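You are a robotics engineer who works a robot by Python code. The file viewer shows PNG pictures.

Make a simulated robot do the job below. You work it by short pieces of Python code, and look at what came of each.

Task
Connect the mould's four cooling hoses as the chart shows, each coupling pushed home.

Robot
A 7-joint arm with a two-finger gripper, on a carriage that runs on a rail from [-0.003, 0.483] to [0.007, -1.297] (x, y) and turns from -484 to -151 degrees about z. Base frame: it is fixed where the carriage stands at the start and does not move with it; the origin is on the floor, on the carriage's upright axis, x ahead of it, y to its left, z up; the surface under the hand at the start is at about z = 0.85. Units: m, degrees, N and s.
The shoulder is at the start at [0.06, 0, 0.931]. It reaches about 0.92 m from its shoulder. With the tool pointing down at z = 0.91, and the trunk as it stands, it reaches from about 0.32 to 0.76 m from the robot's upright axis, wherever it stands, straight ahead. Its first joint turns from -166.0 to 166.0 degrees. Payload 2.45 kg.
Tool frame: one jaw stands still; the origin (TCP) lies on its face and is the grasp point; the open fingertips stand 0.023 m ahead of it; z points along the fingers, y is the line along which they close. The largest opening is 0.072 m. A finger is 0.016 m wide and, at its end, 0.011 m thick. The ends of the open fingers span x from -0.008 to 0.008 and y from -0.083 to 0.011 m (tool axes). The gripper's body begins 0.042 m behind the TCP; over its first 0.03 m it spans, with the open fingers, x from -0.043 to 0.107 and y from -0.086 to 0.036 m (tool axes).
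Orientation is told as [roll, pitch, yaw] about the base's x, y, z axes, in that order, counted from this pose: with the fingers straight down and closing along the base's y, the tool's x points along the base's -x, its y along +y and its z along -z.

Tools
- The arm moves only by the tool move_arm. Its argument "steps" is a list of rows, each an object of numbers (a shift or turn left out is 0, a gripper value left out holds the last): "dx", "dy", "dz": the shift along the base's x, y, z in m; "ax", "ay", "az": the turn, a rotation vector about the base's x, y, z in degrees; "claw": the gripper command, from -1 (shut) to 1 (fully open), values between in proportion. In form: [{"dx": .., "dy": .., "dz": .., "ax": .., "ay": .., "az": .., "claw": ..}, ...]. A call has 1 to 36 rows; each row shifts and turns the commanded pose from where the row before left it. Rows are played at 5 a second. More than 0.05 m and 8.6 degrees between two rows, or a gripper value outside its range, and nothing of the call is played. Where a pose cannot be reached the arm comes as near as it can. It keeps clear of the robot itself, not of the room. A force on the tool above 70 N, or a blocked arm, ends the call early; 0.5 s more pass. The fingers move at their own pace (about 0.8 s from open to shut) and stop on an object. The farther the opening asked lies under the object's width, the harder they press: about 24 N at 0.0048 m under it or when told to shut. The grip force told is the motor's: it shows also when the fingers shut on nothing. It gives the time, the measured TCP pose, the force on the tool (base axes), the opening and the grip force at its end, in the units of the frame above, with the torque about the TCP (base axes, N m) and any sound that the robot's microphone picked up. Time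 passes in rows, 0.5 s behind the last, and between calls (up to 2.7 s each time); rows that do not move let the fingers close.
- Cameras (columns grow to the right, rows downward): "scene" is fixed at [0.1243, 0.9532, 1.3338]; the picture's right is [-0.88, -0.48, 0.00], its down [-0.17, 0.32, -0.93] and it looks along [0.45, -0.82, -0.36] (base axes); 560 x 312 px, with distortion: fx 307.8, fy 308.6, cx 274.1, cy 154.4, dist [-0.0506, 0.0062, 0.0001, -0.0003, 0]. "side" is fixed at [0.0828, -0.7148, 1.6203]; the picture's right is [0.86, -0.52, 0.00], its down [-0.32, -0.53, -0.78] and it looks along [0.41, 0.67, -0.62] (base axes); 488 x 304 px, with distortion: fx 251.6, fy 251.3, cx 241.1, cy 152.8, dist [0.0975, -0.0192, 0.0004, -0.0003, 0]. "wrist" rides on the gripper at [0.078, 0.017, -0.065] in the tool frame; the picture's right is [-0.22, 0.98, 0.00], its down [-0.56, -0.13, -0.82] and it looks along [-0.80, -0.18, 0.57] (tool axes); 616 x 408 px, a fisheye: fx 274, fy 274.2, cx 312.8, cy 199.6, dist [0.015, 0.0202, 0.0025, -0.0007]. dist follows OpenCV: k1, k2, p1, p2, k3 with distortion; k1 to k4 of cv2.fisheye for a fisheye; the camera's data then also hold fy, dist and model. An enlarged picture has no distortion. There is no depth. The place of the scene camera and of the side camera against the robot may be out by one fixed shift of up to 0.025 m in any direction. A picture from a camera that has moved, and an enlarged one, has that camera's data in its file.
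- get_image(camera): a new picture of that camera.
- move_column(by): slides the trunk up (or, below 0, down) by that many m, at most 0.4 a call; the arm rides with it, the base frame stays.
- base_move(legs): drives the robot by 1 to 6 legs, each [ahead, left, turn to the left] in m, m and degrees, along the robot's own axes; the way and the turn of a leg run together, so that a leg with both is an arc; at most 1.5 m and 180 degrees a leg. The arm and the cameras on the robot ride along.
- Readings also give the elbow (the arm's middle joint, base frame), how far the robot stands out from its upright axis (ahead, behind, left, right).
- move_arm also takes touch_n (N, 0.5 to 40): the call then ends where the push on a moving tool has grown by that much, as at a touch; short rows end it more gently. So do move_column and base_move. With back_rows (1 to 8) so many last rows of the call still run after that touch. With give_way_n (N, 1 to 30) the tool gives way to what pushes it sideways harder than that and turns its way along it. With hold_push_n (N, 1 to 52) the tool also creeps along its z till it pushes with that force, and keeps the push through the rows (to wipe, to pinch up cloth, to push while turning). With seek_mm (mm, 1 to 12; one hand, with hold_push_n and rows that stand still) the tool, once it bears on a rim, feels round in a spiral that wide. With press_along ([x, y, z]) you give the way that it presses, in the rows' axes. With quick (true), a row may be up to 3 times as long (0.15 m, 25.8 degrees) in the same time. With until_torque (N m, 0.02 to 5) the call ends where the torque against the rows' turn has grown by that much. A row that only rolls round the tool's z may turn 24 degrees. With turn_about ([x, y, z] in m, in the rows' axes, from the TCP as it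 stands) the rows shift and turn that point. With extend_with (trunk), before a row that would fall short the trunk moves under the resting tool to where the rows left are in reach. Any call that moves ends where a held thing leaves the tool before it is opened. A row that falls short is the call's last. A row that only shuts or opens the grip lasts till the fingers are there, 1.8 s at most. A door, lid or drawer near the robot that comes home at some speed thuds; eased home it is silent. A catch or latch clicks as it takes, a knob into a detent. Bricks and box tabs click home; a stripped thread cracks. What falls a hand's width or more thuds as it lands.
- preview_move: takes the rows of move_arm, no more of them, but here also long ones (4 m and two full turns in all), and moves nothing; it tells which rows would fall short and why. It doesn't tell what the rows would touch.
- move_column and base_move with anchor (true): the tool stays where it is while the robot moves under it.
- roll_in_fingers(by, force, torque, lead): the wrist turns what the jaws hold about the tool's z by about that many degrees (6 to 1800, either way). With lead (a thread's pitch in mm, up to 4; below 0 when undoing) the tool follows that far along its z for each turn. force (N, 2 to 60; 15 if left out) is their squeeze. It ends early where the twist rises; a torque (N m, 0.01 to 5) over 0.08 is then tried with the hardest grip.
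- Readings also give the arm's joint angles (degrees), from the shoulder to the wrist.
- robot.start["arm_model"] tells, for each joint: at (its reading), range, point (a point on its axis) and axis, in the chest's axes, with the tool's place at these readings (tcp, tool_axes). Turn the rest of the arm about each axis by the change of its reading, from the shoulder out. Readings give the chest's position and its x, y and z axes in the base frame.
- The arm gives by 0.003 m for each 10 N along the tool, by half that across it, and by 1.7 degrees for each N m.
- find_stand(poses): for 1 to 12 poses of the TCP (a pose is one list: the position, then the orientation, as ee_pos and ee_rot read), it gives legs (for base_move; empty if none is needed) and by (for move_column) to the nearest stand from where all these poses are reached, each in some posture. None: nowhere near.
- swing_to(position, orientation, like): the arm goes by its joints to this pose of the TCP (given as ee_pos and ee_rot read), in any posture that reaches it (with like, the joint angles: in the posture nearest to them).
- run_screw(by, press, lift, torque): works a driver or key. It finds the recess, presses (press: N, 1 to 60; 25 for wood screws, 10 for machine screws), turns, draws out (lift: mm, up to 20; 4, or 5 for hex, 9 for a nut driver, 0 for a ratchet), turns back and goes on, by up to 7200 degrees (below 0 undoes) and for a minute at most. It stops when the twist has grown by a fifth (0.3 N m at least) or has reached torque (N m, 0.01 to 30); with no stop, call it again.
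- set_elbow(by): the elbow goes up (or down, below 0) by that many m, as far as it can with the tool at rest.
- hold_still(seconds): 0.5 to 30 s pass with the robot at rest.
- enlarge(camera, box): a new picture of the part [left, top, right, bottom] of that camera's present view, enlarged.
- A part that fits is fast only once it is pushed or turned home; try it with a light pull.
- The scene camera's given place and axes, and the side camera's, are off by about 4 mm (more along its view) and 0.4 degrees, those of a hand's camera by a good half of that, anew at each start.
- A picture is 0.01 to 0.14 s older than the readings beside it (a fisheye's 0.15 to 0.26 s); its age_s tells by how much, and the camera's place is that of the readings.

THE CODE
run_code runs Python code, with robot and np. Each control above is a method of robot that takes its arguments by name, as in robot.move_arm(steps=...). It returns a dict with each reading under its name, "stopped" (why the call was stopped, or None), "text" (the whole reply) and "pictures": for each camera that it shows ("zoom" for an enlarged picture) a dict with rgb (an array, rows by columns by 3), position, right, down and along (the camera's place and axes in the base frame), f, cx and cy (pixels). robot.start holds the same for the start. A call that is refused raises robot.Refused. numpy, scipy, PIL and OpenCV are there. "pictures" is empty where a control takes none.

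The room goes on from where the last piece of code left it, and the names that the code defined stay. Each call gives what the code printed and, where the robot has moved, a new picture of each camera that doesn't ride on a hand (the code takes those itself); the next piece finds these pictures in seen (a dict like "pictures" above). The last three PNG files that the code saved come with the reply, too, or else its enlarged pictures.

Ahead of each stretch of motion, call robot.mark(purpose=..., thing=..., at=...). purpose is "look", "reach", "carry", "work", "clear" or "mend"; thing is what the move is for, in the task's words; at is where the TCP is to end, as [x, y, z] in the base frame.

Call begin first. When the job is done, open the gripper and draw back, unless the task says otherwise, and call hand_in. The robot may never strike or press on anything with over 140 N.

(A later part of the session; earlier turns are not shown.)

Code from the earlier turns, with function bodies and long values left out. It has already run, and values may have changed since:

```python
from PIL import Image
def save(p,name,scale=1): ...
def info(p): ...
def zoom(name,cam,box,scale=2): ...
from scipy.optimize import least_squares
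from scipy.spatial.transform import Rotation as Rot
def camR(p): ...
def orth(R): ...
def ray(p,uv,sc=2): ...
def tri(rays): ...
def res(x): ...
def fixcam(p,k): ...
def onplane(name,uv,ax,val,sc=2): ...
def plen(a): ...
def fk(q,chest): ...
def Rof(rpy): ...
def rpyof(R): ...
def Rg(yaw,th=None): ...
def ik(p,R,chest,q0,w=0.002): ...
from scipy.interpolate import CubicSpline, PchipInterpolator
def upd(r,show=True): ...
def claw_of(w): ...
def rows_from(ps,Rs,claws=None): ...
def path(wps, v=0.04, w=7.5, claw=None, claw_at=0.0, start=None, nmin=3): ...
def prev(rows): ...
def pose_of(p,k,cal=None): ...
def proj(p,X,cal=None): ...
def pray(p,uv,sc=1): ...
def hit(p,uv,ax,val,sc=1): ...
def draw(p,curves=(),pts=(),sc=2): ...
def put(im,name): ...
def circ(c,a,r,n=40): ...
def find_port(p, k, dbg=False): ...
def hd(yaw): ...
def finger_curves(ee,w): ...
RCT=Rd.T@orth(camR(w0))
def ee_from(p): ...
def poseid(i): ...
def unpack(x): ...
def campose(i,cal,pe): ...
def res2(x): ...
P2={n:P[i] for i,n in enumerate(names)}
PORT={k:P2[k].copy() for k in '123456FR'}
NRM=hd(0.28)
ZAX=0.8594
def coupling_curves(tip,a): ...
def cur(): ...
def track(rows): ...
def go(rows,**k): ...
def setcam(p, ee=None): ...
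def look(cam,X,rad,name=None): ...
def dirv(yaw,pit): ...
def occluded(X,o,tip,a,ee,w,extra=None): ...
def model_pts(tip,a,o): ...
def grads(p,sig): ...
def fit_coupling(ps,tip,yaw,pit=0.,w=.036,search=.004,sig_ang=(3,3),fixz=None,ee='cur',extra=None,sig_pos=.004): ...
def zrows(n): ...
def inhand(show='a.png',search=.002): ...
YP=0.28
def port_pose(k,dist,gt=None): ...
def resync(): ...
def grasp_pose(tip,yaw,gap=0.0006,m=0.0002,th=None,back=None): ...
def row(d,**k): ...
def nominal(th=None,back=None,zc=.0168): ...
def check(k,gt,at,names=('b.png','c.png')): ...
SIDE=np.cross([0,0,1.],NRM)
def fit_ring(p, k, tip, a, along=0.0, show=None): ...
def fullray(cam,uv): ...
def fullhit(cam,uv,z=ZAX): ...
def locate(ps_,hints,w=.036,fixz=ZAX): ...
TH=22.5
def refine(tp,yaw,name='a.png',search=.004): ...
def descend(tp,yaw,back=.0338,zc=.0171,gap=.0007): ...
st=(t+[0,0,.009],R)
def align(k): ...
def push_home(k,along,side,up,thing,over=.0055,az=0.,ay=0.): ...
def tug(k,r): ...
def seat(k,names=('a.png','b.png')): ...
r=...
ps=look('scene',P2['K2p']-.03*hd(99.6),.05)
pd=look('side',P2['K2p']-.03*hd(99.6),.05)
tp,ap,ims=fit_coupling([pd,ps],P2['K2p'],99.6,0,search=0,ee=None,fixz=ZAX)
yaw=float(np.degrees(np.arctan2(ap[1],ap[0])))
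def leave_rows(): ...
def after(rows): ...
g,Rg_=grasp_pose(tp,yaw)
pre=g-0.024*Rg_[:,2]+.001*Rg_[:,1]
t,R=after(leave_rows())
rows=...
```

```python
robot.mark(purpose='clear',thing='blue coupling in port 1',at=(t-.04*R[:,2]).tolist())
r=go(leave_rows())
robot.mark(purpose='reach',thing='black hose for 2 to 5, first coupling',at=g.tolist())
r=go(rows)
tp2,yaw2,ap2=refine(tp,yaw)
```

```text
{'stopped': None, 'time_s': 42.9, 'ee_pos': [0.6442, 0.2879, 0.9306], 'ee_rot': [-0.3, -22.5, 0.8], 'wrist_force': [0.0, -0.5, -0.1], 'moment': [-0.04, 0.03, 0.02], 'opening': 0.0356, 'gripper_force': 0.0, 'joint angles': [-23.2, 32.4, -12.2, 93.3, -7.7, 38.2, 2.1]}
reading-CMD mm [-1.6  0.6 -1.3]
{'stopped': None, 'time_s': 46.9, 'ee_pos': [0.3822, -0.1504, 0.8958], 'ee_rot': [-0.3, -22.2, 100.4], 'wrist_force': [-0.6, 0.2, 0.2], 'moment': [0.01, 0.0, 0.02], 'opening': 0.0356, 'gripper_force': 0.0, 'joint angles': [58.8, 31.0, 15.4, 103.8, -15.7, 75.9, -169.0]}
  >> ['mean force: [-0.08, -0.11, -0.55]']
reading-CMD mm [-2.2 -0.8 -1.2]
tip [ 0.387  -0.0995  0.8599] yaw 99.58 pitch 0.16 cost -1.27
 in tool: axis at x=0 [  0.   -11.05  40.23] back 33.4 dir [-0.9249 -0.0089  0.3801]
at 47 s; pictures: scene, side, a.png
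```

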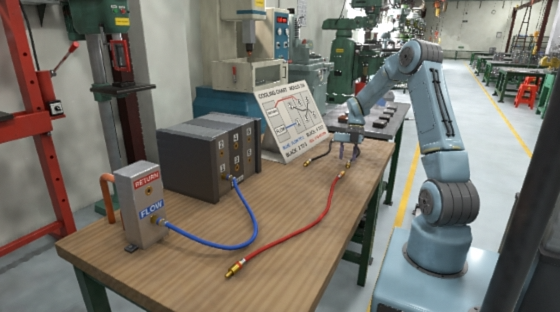

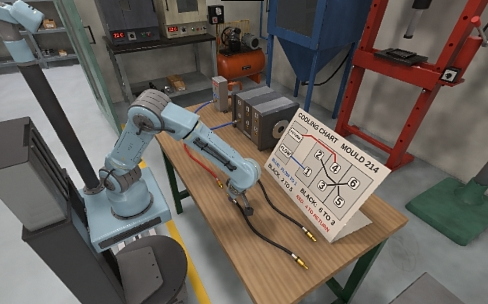

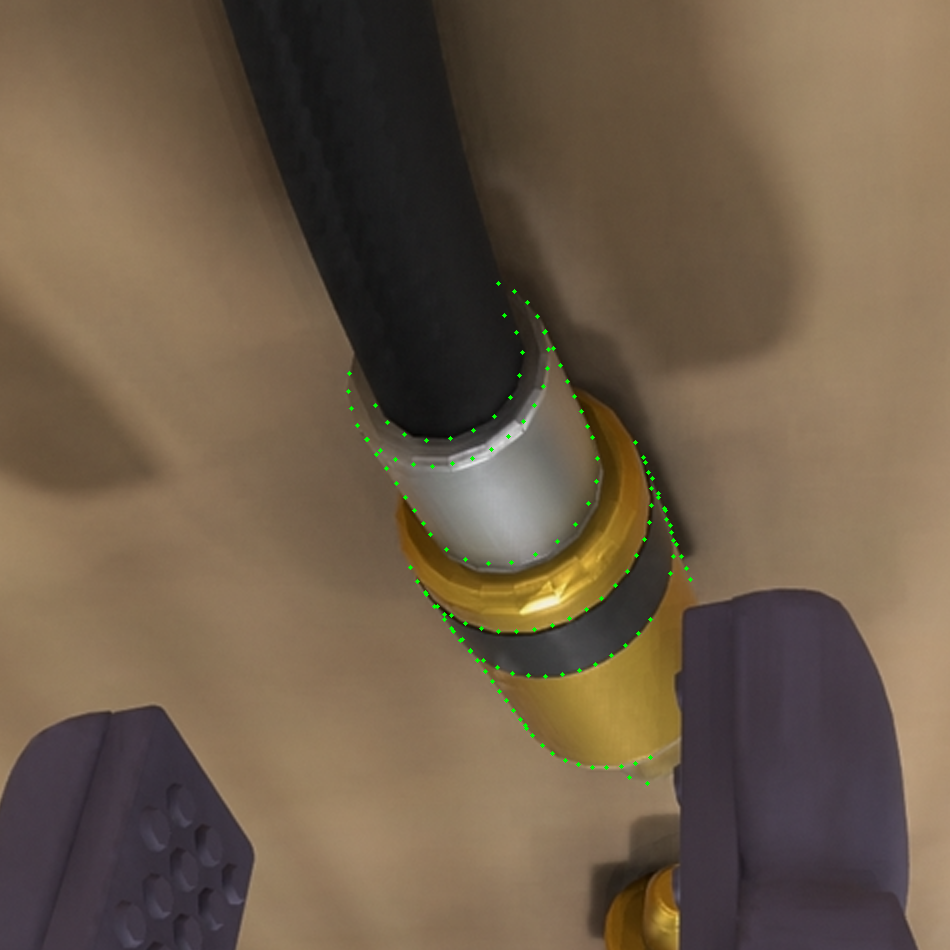

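```python
tp2[2]=tp2[2]-.035*ap2[2]
r=descend(tp2,99.8,zc=.0167)
GT,AT=nominal(zc=.0171)
gt,at=inhand('a.png')
```

```text
{'stopped': None, 'time_s': 48.8, 'ee_pos': [0.3833, -0.1401, 0.8741], 'ee_rot': [-0.3, -22.2, 99.8], 'wrist_force': [-0.2, -0.2, 0.4], 'moment': [-0.01, -0.05, -0.04], 'opening': 0.0168, 'gripper_force': 23.4, 'joint angles': [63.7, 33.2, 23.2, 106.4, -18.1, 70.7, -162.3]}
  >> ['mean force: [-0.13, 0.22, -0.03]']
reading-CMD mm [-1.   0.6 -1.1]
tip [ 0.386  -0.1003  0.8596] yaw 99.61 pitch 0.23 cost -0.91
 in tool: axis at x=0 [ 0.   -8.5  17.11] back 33.0 dir [-0.9254 -0.0033  0.379 ]
at 49 s; pictures: scene, side, a.png
```

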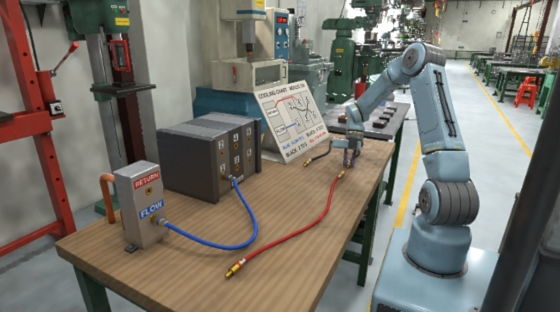

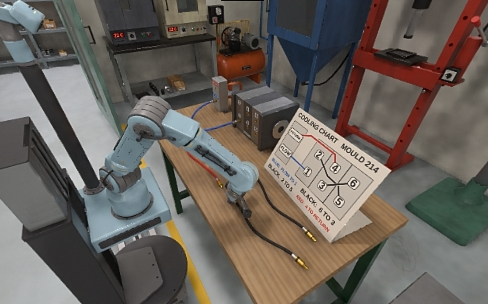

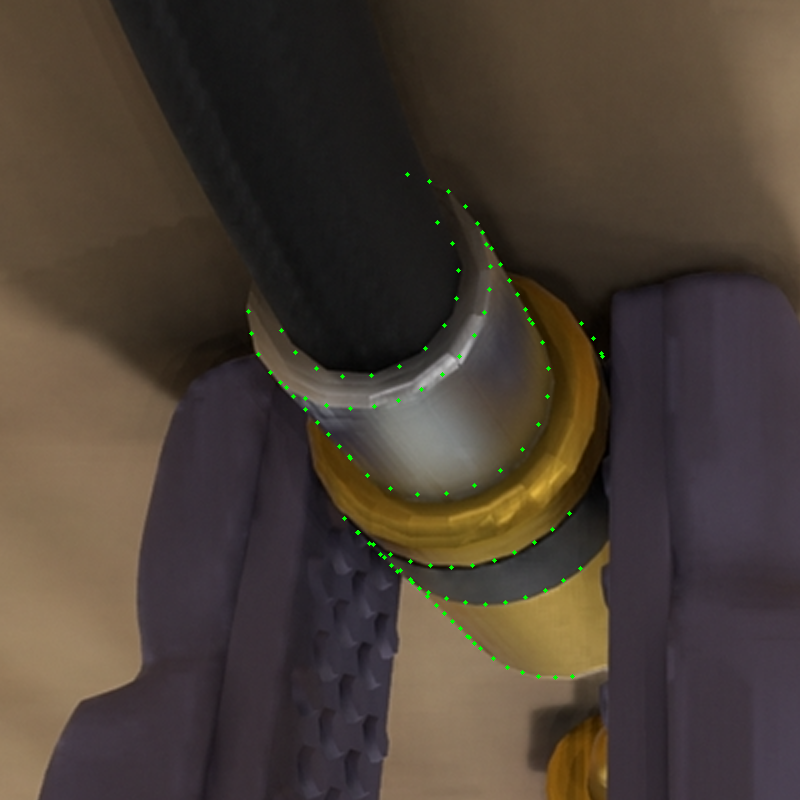

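```python
GT,AT=nominal(back=.033,zc=.0171)
t,R=cur(); pre=port_pose('2',0.012); print(pre)
rows=[row([0,0,.003]),row([0,0,.007])]; st=(t+[0,0,.010],R)
rows+=path([(t+[.012,.022,.034],[0,-TH,95]),([.465,.04,.945],[0,-TH,86]),([.535,.21,.985],[0,-TH,76]),([.565,.275,1.004],[0,-TH,38]),(pre-[.02,.001,0],[0,-TH,7]),(pre,[0,-TH,YP])],v=0.028,w=6,start=st)+zrows(2); prev(rows)
robot.mark(purpose='carry',thing='black hose coupling to port 2',at=pre.tolist())
r=go(rows)
if r['stopped']: resync()
gt,at=align('2')
put(draw(look('side',[.45,.15,.88],.2)),'b.png')
```

```text
[0.6179 0.2855 1.0058]
33 every row is in reach
{'stopped': None, 'time_s': 55.5, 'ee_pos': [0.6164, 0.285, 1.004], 'ee_rot': [0.0, -22.3, 0.6], 'wrist_force': [0.0, 0.3, -0.5], 'moment': [0.0, -0.03, 0.05], 'opening': 0.0168, 'gripper_force': 23.8, 'joint angles': [-17.7, 24.1, -3.0, 93.0, -19.3, 48.3, 6.2]}
  >> ['mean force: [0.1, -0.11, -0.63]']
reading-CMD mm [-1.5 -0.5 -1.8]
tip [0.6581 0.2776 0.9901] yaw 0.95 pitch 0.52 cost -0.93
 in tool: axis at x=0 [-0.   -8.47 17.33] back 33.5 dir [-0.9273  0.0118  0.3742]
tip [0.6576 0.2772 0.9889] yaw 1.25 pitch 0.06 cost -1.78
 in tool: axis at x=0 [ 0.  -9.  18.4] back 32.6 dir [-0.9242  0.0169  0.3816]
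hand model along -11.4 side 0.42 up 0.09
fixed cams along -11.9 side 0.05 up -1.17
wrist ring [-0.1786  1.3018] tip rel port: side 0.60 up -1.21
1 [ 0.   -0.1   1.38] 19.7 22.4
3 [-0.    0.38  1.15] 20.6 20.9
4 [-0.    0.03  0.75] 20.6 20.9
at 56 s; pictures: scene, side, c.png, a.png, b.png
```

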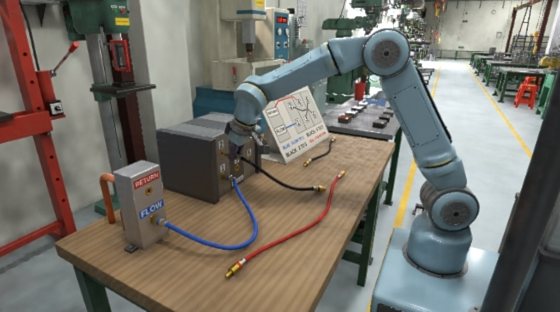

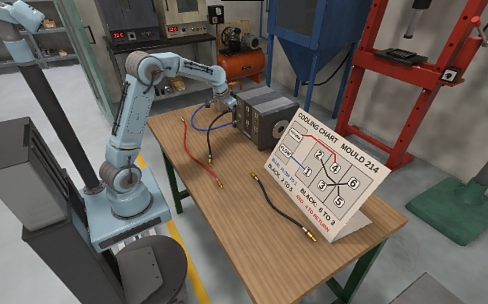

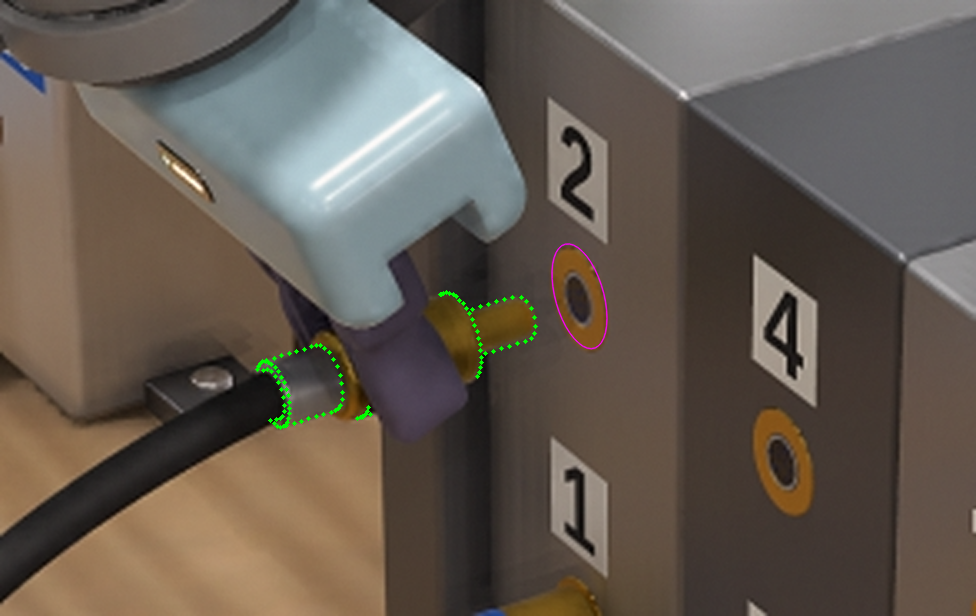

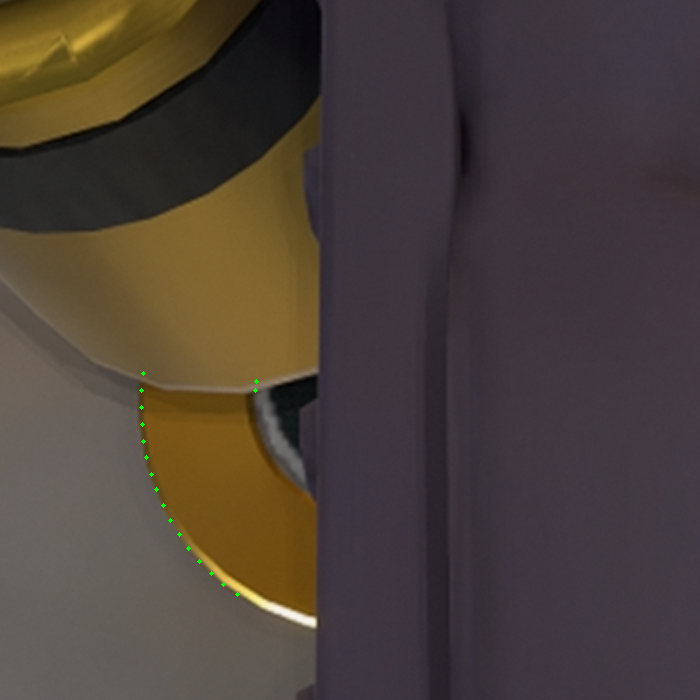

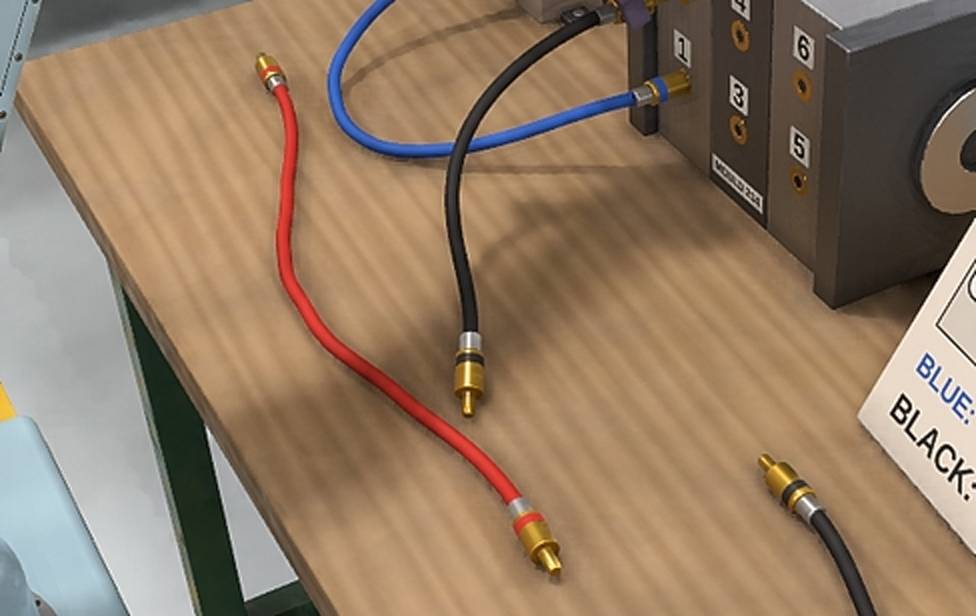

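```python
r=push_home('2',-11.8,0.1,-1.1,'push the black coupling home in port 2',az=-.5)
if 'snap' in r['text'] and not r['stopped']: r=tug('2',r)
else: seat('2')
```

```text
{'stopped': None, 'time_s': 57.9, 'ee_pos': [0.6448, 0.286, 1.0056], 'ee_rot': [0.0, -21.6, -0.3], 'wrist_force': [-17.9, -0.8, -2.1], 'moment': [0.02, 0.33, -0.16], 'opening': 0.0168, 'gripper_force': 24.1, 'joint angles': [-16.7, 28.3, -2.9, 85.5, -19.6, 53.1, 3.8]}
  >> ['heard: snap']
reading-CMD mm [-6.4  0.5 -1.3]
travel mm 26.88186843440154 of 27.800000000000004
{'stopped': None, 'time_s': 58.9, 'ee_pos': [0.6446, 0.2849, 1.0053], 'ee_rot': [-0.1, -22.7, 0.2], 'wrist_force': [9.9, -0.6, -2.7], 'moment': [0.02, -0.07, 0.08], 'opening': 0.0168, 'gripper_force': 23.9, 'joint angles': [-16.8, 27.5, -2.9, 87.0, -19.4, 50.8, 4.4]}
  >> ['mean force: [9.77, 0.36, -2.0]']
reading-CMD mm [ 2.6 -0.6 -1.6]
at 59 s; pictures: scene, side, a.png, b.png
```

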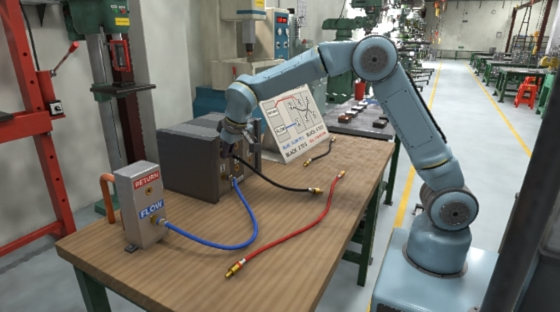

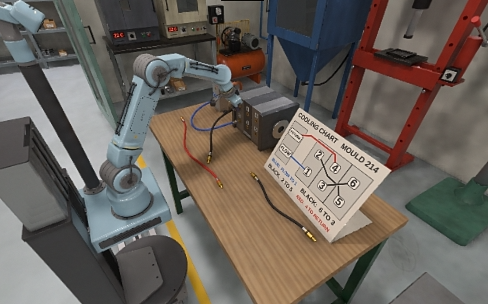

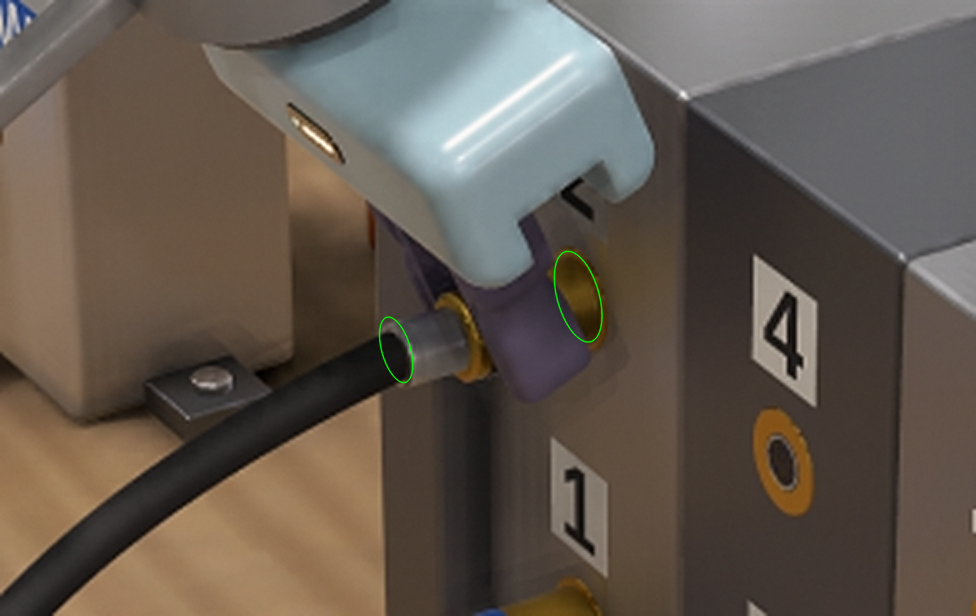

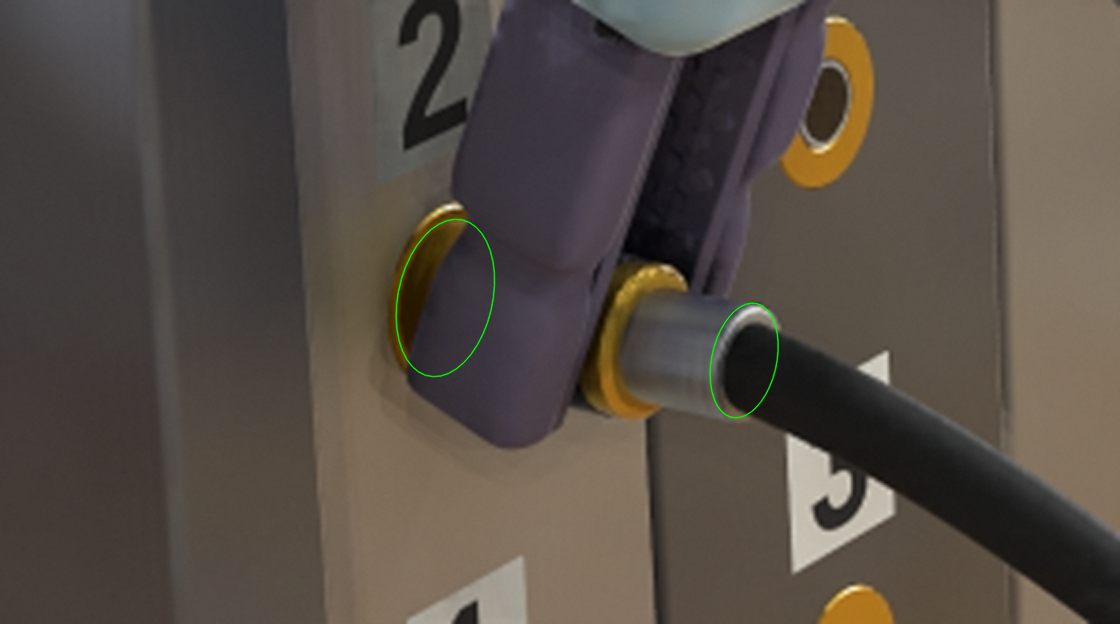

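```python
ps=look('scene',[.52,.18,.92],.16); pd=look('side',[.52,.18,.92],.18); pc=look('side',[.63,-.15,.93],.25)
put(draw(ps),'a.png'); put(draw(pd),'b.png'); put(draw(pc),'c.png')
print('chart top corner',tri([fullray('side',(299,107)),fullray('scene',(253,93))]))
```

```text
chart top corner [ 0.7583 -0.0439  1.1133]
at 59 s; pictures: a.png, b.png, c.png
```

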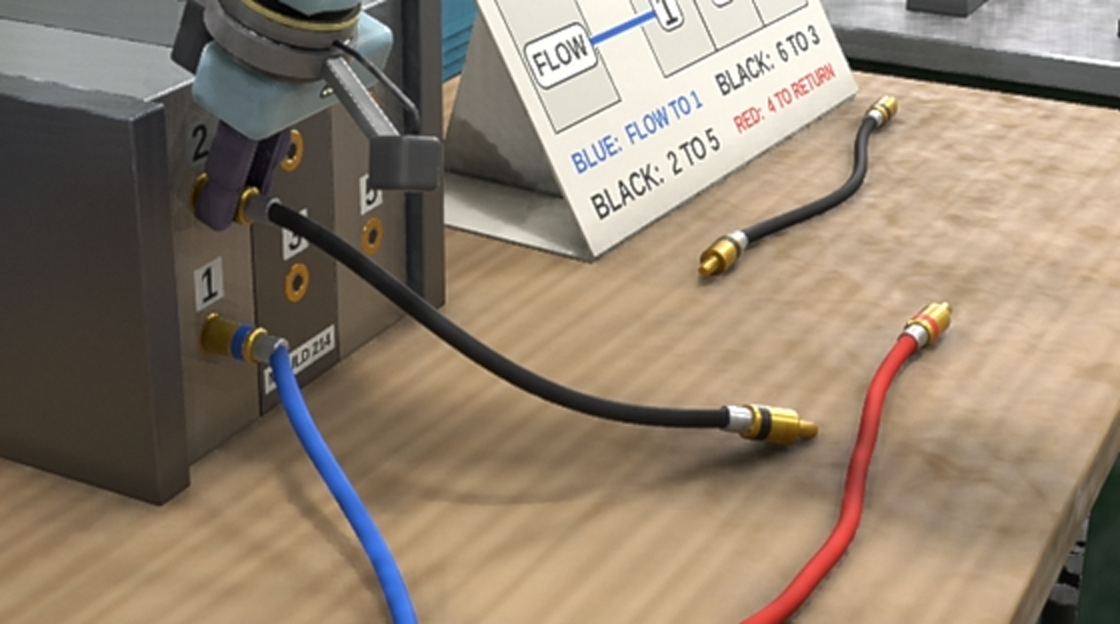

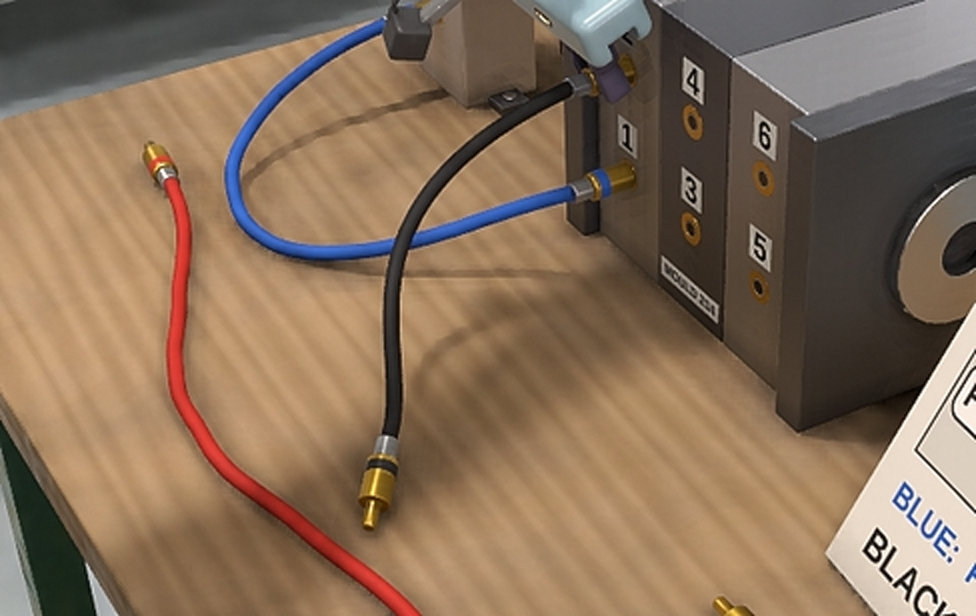

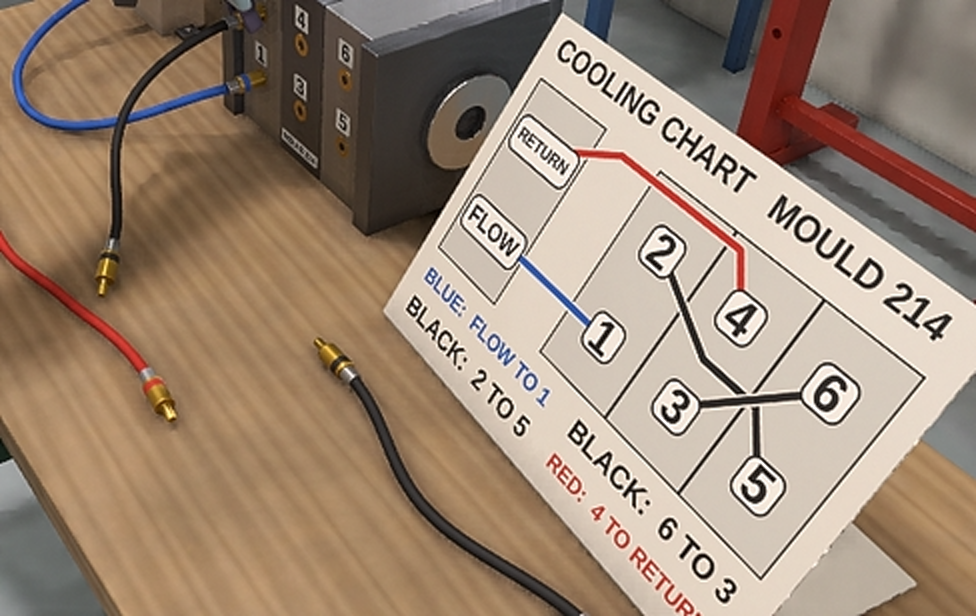

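```python
def stereo_curve(p1,c1,p2,c2,n=12):
    c1=np.array(c1,float);c2=np.array(c2,float)
    def spl(c): t=np.r_[0,np.cumsum(np.linalg.norm(np.diff(c,axis=0),axis=1))]; return CubicSpline(t/t[-1],c)
    f1,f2=spl(c1),spl(c2); X0=np.array([tri([pray(p1,f1(u),2),pray(p2,f2(u),2)]) for u in np.linspace(0,1,n)])
    D1=f1(np.linspace(0,1,1500))/2-.5; D2=f2(np.linspace(0,1,1500))/2-.5
    def f(x):
        X=x.reshape(-1,3); o=[]
        for p,D in((p1,D1),(p2,D2)):
            uv=proj(p,X); i=np.linalg.norm(uv[:,None]-D[None],axis=2).argmin(1); tg=np.gradient(D,axis=0)[i]; tg/=np.linalg.norm(tg,axis=1)[:,None]
            o+=list(np.cross(tg,uv-D[i]))+list(uv[0]-D[0])+list(uv[-1]-D[-1])
        L=np.linalg.norm(np.diff(X,axis=0),axis=1); return np.r_[o,(L-L.mean())*1000,np.diff(X,3,axis=0).ravel()*100]
    X=least_squares(f,X0.ravel(),x_scale=.001).x.reshape(-1,3); return X
A=stereo_curve(ps,[(275,211),(340,251),(400,295),(470,347),(540,386),(610,410),(670,417),(728,418)],pd,[(570,89),(520,113),(470,150),(430,192),(402,242),(392,310),(394,380),(389,438)]); print(A.T,plen(A))
tA,yA,aA,ims=locate([pd,ps],[((369,526),(388,440)),((816,431),(728,418))],fixz=None)
# hand as boxes in the tool frame
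def boxpts(lo,hi,n=7): return np.array([[x,y,z] for x in np.linspace(lo[0],hi[0],n) for y in np.linspace(lo[1],hi[1],n) for z in np.linspace(lo[2],hi[2],n)])
HAND={'body':boxpts([-.022,-.086,-.078],[.022,.032,-.042],10),'box':boxpts([-.044,-.02,-.086],[-.022,.02,-.05]),'ring':np.array([[.038*np.cos(a),.038*np.sin(a),z] for a in np.linspace(0,6.3,24) for z in(-.078,-.095,-.11)]),
'cam':np.array([.091,.02,-.074])+boxpts([-.012]*3,[.012]*3,5)@RCT.T,'arm':np.linspace([.035,.008,-.095],[.08,.018,-.085],6),'fing':np.vstack([boxpts([-.008,0,-.042],[.008,.011,.023],5),boxpts([-.008,-.03,-.042],[.008,-.017,.023],5)])}
def clear(t,R,pts): return {k:round(1000*float(np.linalg.norm((t+v@R.T)[:,None]-pts[None],axis=2).min())) for k,v in HAND.items()}
Ad=CubicSpline(np.linspace(0,1,len(A)),A)(np.linspace(0,1,150))
for d in(.03,.012,-.016): print(d,clear(port_pose('3',d),Rg(0),Ad))
c0=P2['cn'];c1=P2['cf'];c2=np.array([0.7583,-0.0439,1.1133]); nch=np.cross(c1-c0,c2-c0);nch/=np.linalg.norm(nch); nch*=np.sign(-nch[0]); print(nch)
g,R=grasp_pose(P2['K1p'],90); print({k:round(1000*((g+v@R.T-c0)@nch).min()) for k,v in HAND.items()})
```

```text
[[0.6276 0.603  0.5792 0.5564 0.5347 0.5145 0.4975 0.4845 0.474  0.4639 0.4525 0.4384]
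 [0.2758 0.2789 0.2803 0.2801 0.2777 0.271  0.2584 0.2413 0.2215 0.2005 0.1792 0.1587]
 [0.9897 0.9836 0.9747 0.9633 0.9502 0.9362 0.922  0.9083 0.8961 0.8859 0.8778 0.8723]] 0.28030172171940615
hint [0.4046 0.1166 0.8538] 0.0566390377365954
tip [0.4047 0.1158 0.8527] yaw -128.75 pitch -19.01 cost -4.40
0.03 {'body': 36, 'box': 46, 'ring': 43, 'cam': 33, 'arm': 63, 'fing': 59}
0.012 {'body': 34, 'box': 45, 'ring': 39, 'cam': 33, 'arm': 60, 'fing': 58}
-0.016 {'body': 33, 'box': 48, 'ring': 32, 'cam': 32, 'arm': 55, 'fing': 58}
[-0.8636  0.0714  0.4991]
{'body': 18, 'box': 90, 'ring': 80, 'cam': 88, 'arm': 112, 'fing': 42}
at 59 s; pictures: none, as the robot has not moved
```

```python
ps=look('scene',P2['K1p']-.03*hd(90),.05); pd=look('side',P2['K1p']-.03*hd(90),.05)
tp,ap,ims=fit_coupling([pd,ps],P2['K1p'],90,-1,search=0,ee=None,fixz=ZAX); yaw=float(np.degrees(np.arctan2(ap[1],ap[0])))
g,Rg_=grasp_pose(tp,yaw); pre=g-0.024*Rg_[:,2]+.001*Rg_[:,1]
t,R=after(leave_rows())
rows=path([(t-.035*R[:,2]+.001*SIDE,[0,-TH,0]),([.565,.17,1.035],[0,-TH,26]),(g-.08*Rg_[:,2]+[-.004,.03,0],[0,-TH,yaw-8]),(pre,[0,-TH,yaw])],v=0.045,start=(t,R))+zrows(2); prev(leave_rows()+rows)
def sweep(rows,start,fn):
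    t,R=start; out=[]
    for r in rows:
        t=t+[r.get('dx',0),r.get('dy',0),r.get('dz',0)]; R=Rot.from_rotvec([r.get('ax',0),r.get('ay',0),r.get('az',0)],degrees=True).as_matrix()@R; out.append(fn(t,R))
    return out
ALL=np.vstack(list(HAND.values()))
def chart_d(t,R):
    X=t+ALL@R.T; X=X[(X[:,1]<0.0)&(X[:,2]<1.13)]; return round(1000*((X-c0)@nch).min()) if len(X) else 999
def mould_d(t,R):
    X=t+ALL@R.T; d=999
    for lo,hi in[([.670,.066,.85],[.88,.341,1.05]),([.659,.066,.85],[.88,.09,1.05]),([.659,.316,.85],[.88,.341,1.05]),([.669,.505,.85],[.73,.587,1.04])]:
        d=min(d,np.linalg.norm(np.maximum(np.maximum(np.array(lo)-X,X-hi),0),axis=1).min())
    return round(d*1000)
print(sweep(rows,(t,R),chart_d)); print(sweep(rows,(t,R),mould_d))
assert min(sweep(rows,(t,R),chart_d))>12
robot.mark(purpose='clear',thing='black coupling in port 2',at=(t-.035*R[:,2]).tolist())
r=go(leave_rows())
robot.mark(purpose='reach',thing='black hose for 6 to 3, first coupling',at=g.tolist())
r=go(rows)
tp2,yaw2,ap2=refine(tp,yaw)
```

```text
tip [ 0.5354 -0.0401  0.8582] yaw 90.42 pitch -0.36 cost -3.68
19 every row is in reach
[999, 999, 999, 999, 999, 999, 999, 116, 104, 96, 87, 74, 58, 38, 28, 28, 28]
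[15, 38, 55, 67, 62, 60, 63, 80, 101, 123, 144, 158, 161, 159, 157, 157, 157]
{'stopped': None, 'time_s': 59.8, 'ee_pos': [0.6434, 0.2872, 1.007], 'ee_rot': [-0.2, -22.6, 0.0], 'wrist_force': [0.0, 1.2, -0.2], 'moment': [0.03, 0.0, -0.02], 'opening': 0.0355, 'gripper_force': 0.0, 'joint angles': [-17.1, 27.7, -3.1, 86.6, -19.7, 51.4, 4.7]}
reading-CMD mm [-1.6 -0.3  0.1]
{'stopped': None, 'time_s': 63.2, 'ee_pos': [0.524, -0.0886, 0.8964], 'ee_rot': [-0.1, -22.6, 90.7], 'wrist_force': [1.2, 0.1, -0.3], 'moment': [-0.03, 0.0, 0.04], 'opening': 0.0355, 'gripper_force': 0.1, 'joint angles': [45.0, 38.6, 17.9, 89.7, -12.4, 76.7, -146.7]}
  >> ['mean force: [0.49, -0.55, -0.28]']
reading-CMD mm [-1.1  0.1 -0.6]
tip [ 0.5354 -0.0399  0.8591] yaw 90.05 pitch -0.18 cost -1.30
 in tool: axis at x=0 [  0.   -10.42  40.89] back 33.1 dir [-0.9226 -0.0066  0.3856]
at 63 s; pictures: scene, side, a.png
```

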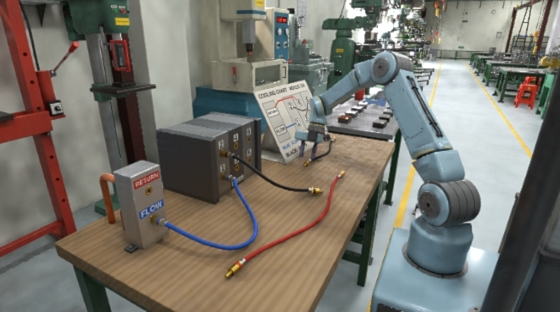

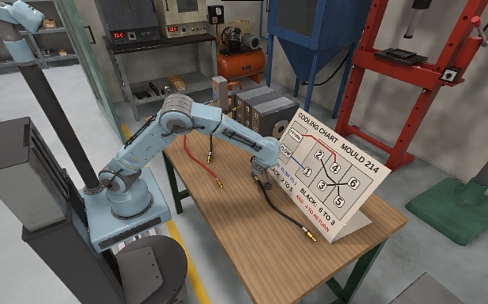

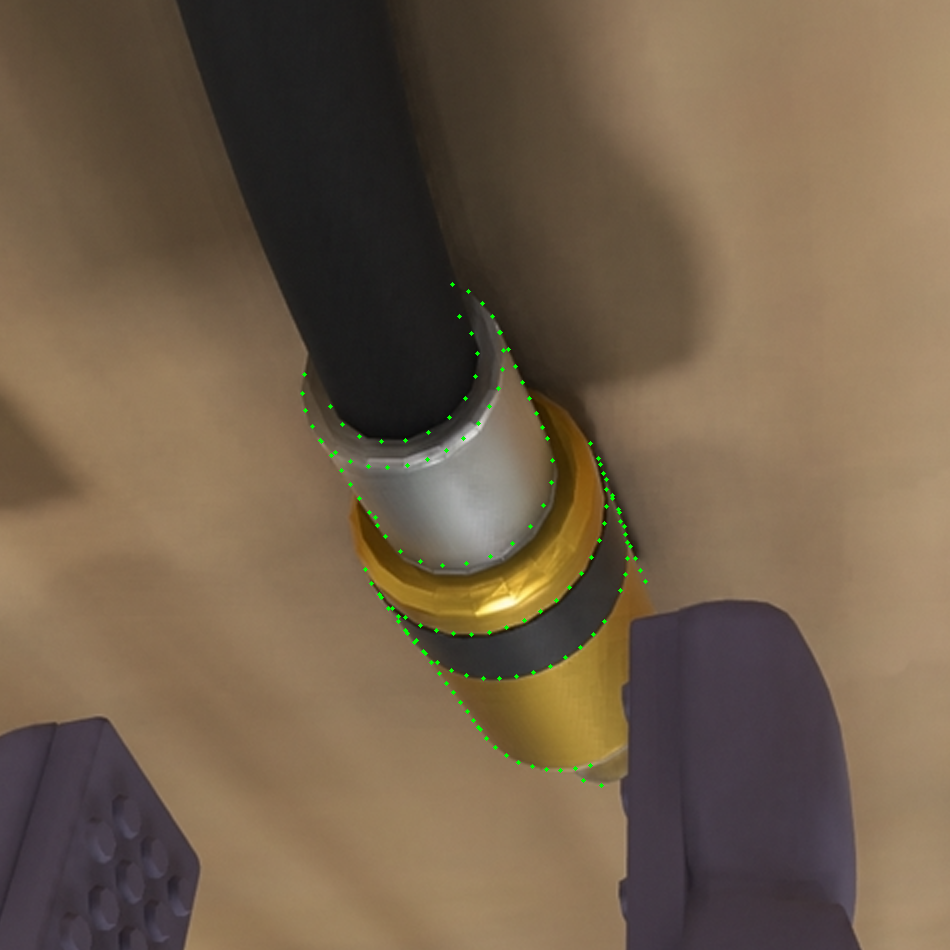

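```python
tp2[2]=tp2[2]-.035*ap2[2]
r=descend(tp2,90.2,zc=.0167,back=.0341)
GT,AT=nominal(zc=.0171)
gt,at=inhand('a.png')
GT,AT=nominal(back=.0332,zc=.0171)
t,R=cur(); pre=port_pose('3',0.012); print(pre)
rows=[row([0,0,.003]),row([0,0,.007])]; st=(t+[0,0,.010],R)
rows+=path([(t+[.001,.022,.034],[0,-TH,88]),([.54,.095,.931],[0,-TH,74]),([.566,.187,.931],[0,-TH,38]),(pre-[.02,.002,0],[0,-TH,7]),(pre,[0,-TH,YP])],v=0.028,w=6,start=st)+zrows(2); prev(rows)
print(sweep(rows,(t,R),chart_d)); print(sweep(rows,(t,R),mould_d)); print(sweep(rows,(t,R),lambda t,R:min(clear(t,R,Ad).values())))
```

```text
{'stopped': None, 'time_s': 65.2, 'ee_pos': [0.5241, -0.0809, 0.8746], 'ee_rot': [0.0, -22.4, 90.6], 'wrist_force': [-0.1, 0.8, 2.4], 'moment': [0.02, -0.03, 0.0], 'opening': 0.017, 'gripper_force': 24.4, 'joint angles': [44.4, 39.8, 17.9, 92.0, -10.9, 72.3, -145.2]}
  >> ['mean force: [-0.15, -0.35, 2.63]']
reading-CMD mm [-1.7 -0.5 -0. ]
tip [ 0.5341 -0.0404  0.859 ] yaw 90.33 pitch -0.07 cost -0.91
 in tool: axis at x=0 [ 0.   -8.45 16.88] back 33.6 dir [-0.9234  0.0022  0.3839]
[0.618  0.2105 0.931 ]
25 every row is in reach
[19, 22, 28, 37, 42, 46, 49, 54, 138, 149, 999, 999, 999, 999, 999, 999, 999, 999, 999, 999, 999, 999, 999, 999, 999]
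[150, 150, 144, 129, 107, 85, 64, 47, 37, 34, 34, 36, 40, 44, 47, 48, 51, 54, 56, 55, 48, 37, 30, 30, 30]
[236, 236, 229, 214, 191, 169, 149, 131, 117, 106, 98, 93, 90, 83, 73, 65, 57, 51, 46, 42, 39, 36, 33, 33, 33]
at 65 s; pictures: scene, side, a.png
```

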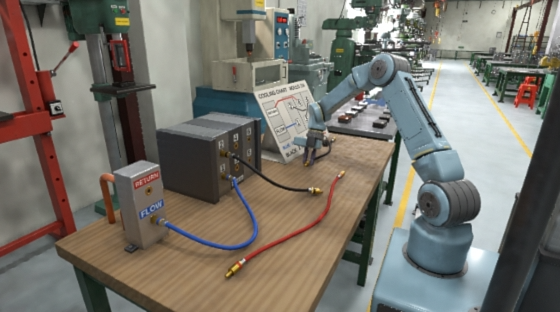

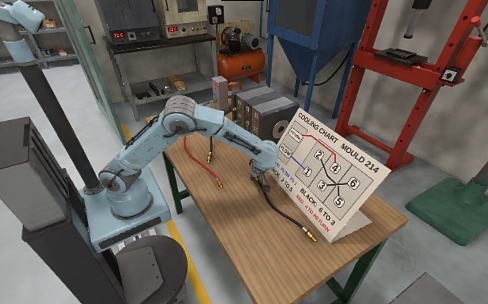

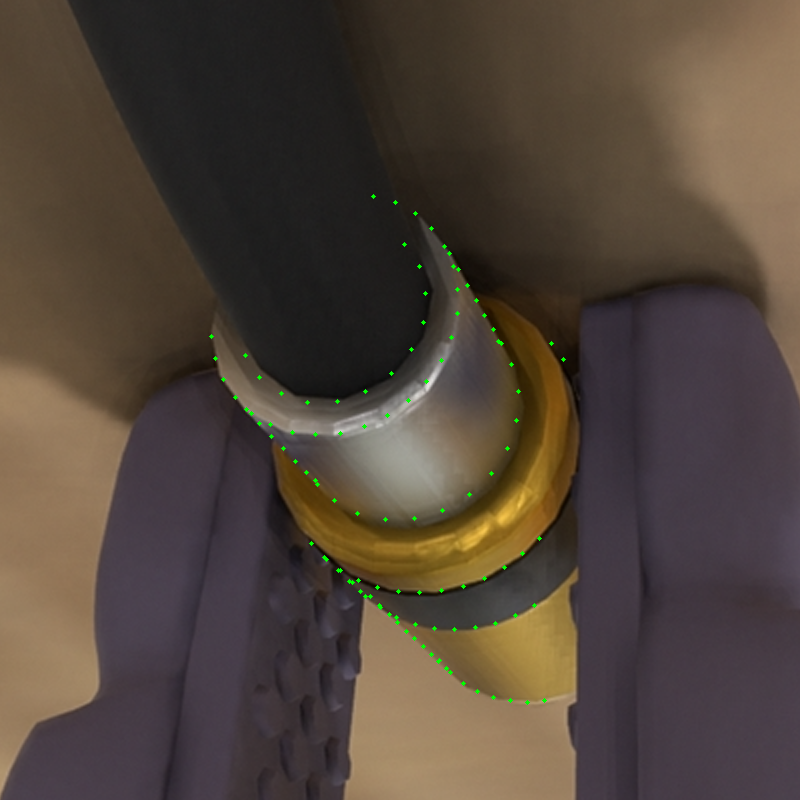

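```python
GT,AT=nominal(back=.0335,zc=.0170)
t,R=cur(); pre=port_pose('3',0.012)+[0,0,.0007]
rows=[row([0,0,.003]),row([0,0,.007])]; st=(t+[0,0,.010],R)
rows+=path([(t+[.001,.022,.034],[0,-TH,88]),([.54,.095,.931],[0,-TH,74]),([.566,.187,.9315],[0,-TH,38]),(pre-[.02,.002,0],[0,-TH,7]),(pre,[0,-TH,YP])],v=0.026,w=5.7,start=st)+zrows(2)
robot.mark(purpose='carry',thing='black hose coupling to port 3',at=pre.tolist())
r=go(rows)
if r['stopped']: resync()
gt,at=align('3')
put(draw(look('side',[.48,.08,.88],.2)),'b.png')
```

```text
{'stopped': None, 'time_s': 70.6, 'ee_pos': [0.617, 0.2093, 0.9312], 'ee_rot': [-0.1, -22.2, 0.5], 'wrist_force': [-0.3, -0.1, -0.8], 'moment': [-0.03, -0.02, 0.03], 'opening': 0.017, 'gripper_force': 23.9, 'joint angles': [-21.3, 28.1, -19.6, 102.4, 5.5, 34.0, -14.5]}
  >> ['mean force: [-0.54, -0.05, -0.47]']
reading-CMD mm [-0.7 -1.2 -0.4]
tip [0.658  0.2027 0.916 ] yaw 0.84 pitch 0.13 cost -0.94
 in tool: axis at x=0 [ 0.   -8.32 16.91] back 33.7 dir [-0.9247  0.0098  0.3806]
tip [0.6587 0.2011 0.9155] yaw 0.44 pitch 0.11 cost -1.36
 in tool: axis at x=0 [ 0.   -9.73 17.46] back 34.2 dir [-0.9246  0.0027  0.3809]
hand model along -11.8 side 0.51 up 0.86
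fixed cams along -11.1 side -1.14 up 0.34
wrist ring [0.5954 0.6364] tip rel port: side -0.08 up 0.22
1 [ 0.01 -1.59  2.52] 16.0 20.1
2 [ 0.01 -1.37 -0.21] 17.9 19.3
4 [  0.05 -10.22  10.12] 15.7 20.7
5 [-0.    0.5  -0.19] 20.6 20.9
6 [ 0.03 -6.23 11.15] 15.1 28.2
at 71 s; pictures: scene, side, c.png, a.png, b.png
```

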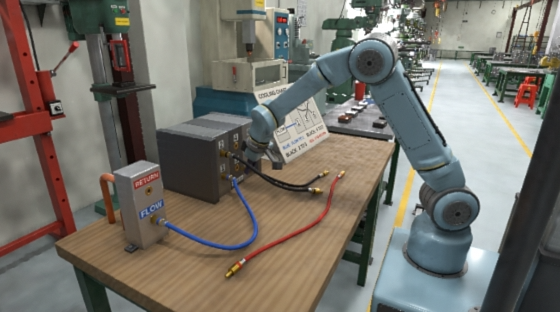

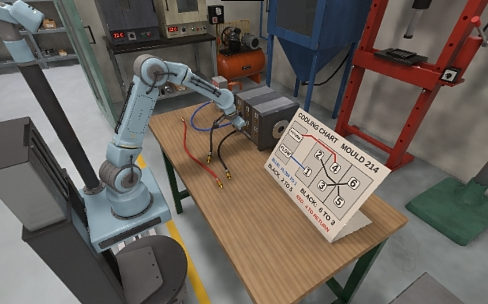

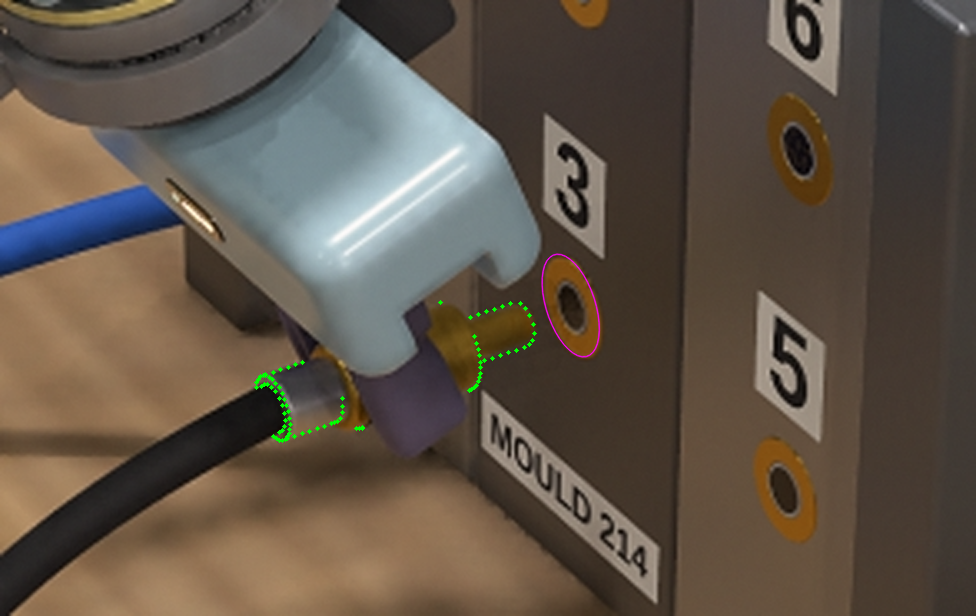

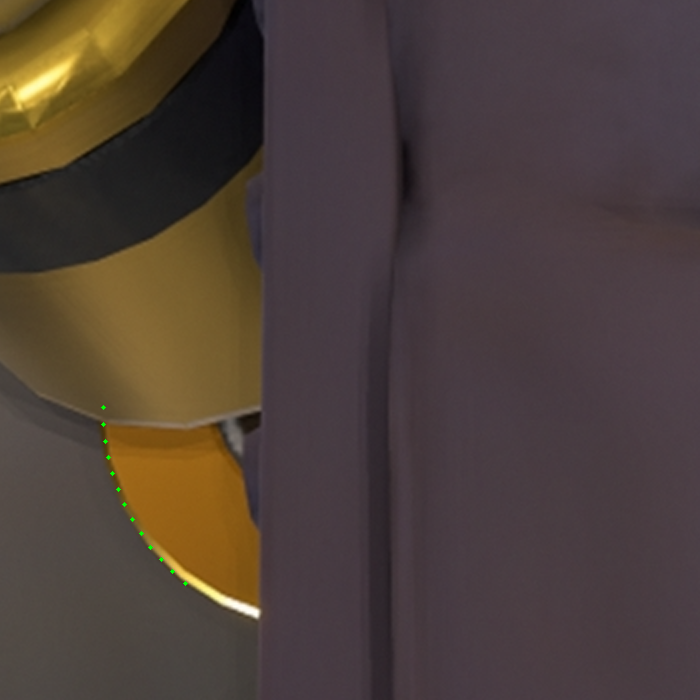

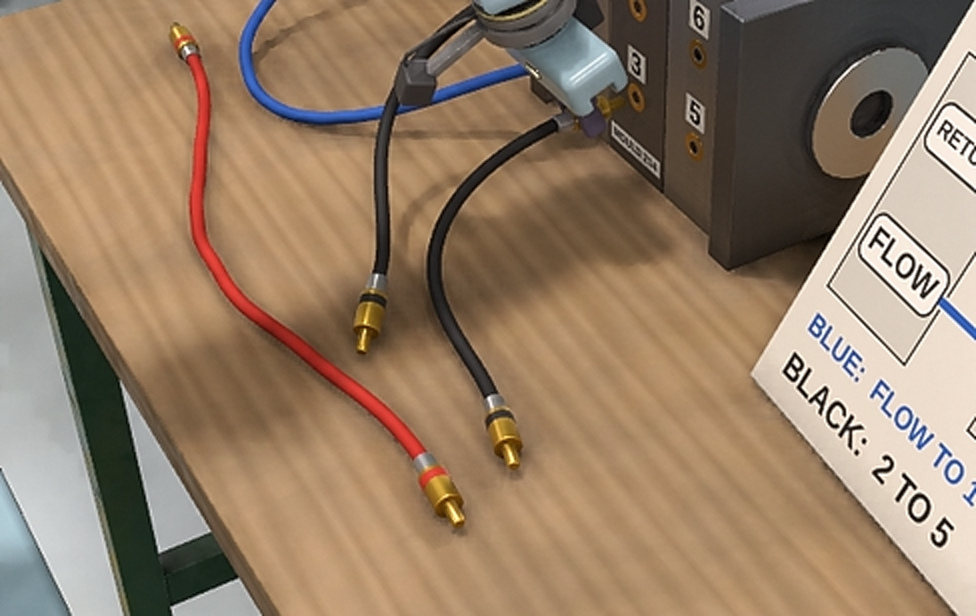

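```python
r=push_home('3',-11.3,-0.7,0.25,'push the black coupling home in port 3',az=-.3)
if 'snap' in r['text'] and not r['stopped']: r=tug('3',r)
else: seat('3')
```

```text
{'stopped': None, 'time_s': 73.1, 'ee_pos': [0.6433, 0.2101, 0.9311], 'ee_rot': [0.0, -21.6, -0.5], 'wrist_force': [-16.5, -2.8, -0.4], 'moment': [-0.04, 0.14, -0.14], 'opening': 0.017, 'gripper_force': 23.7, 'joint angles': [-20.3, 31.9, -19.6, 95.7, 4.6, 38.5, -14.7]}
  >> ['heard: snap']
reading-CMD mm [-7.2 -1.3 -0.2]
travel mm 25.557084647368864 of 27.300000000000004
{'stopped': None, 'time_s': 74.0, 'ee_pos': [0.6434, 0.2101, 0.93], 'ee_rot': [-0.3, -22.6, 0.2], 'wrist_force': [9.2, -0.6, -0.8], 'moment': [0.01, -0.17, 0.05], 'opening': 0.017, 'gripper_force': 23.1, 'joint angles': [-20.2, 31.2, -19.2, 97.0, 5.2, 36.3, -14.8]}
  >> ['mean force: [10.22, -1.54, -1.73]']
reading-CMD mm [ 1.6 -1.2 -1.3]
at 74 s; pictures: scene, side, a.png, b.png
```

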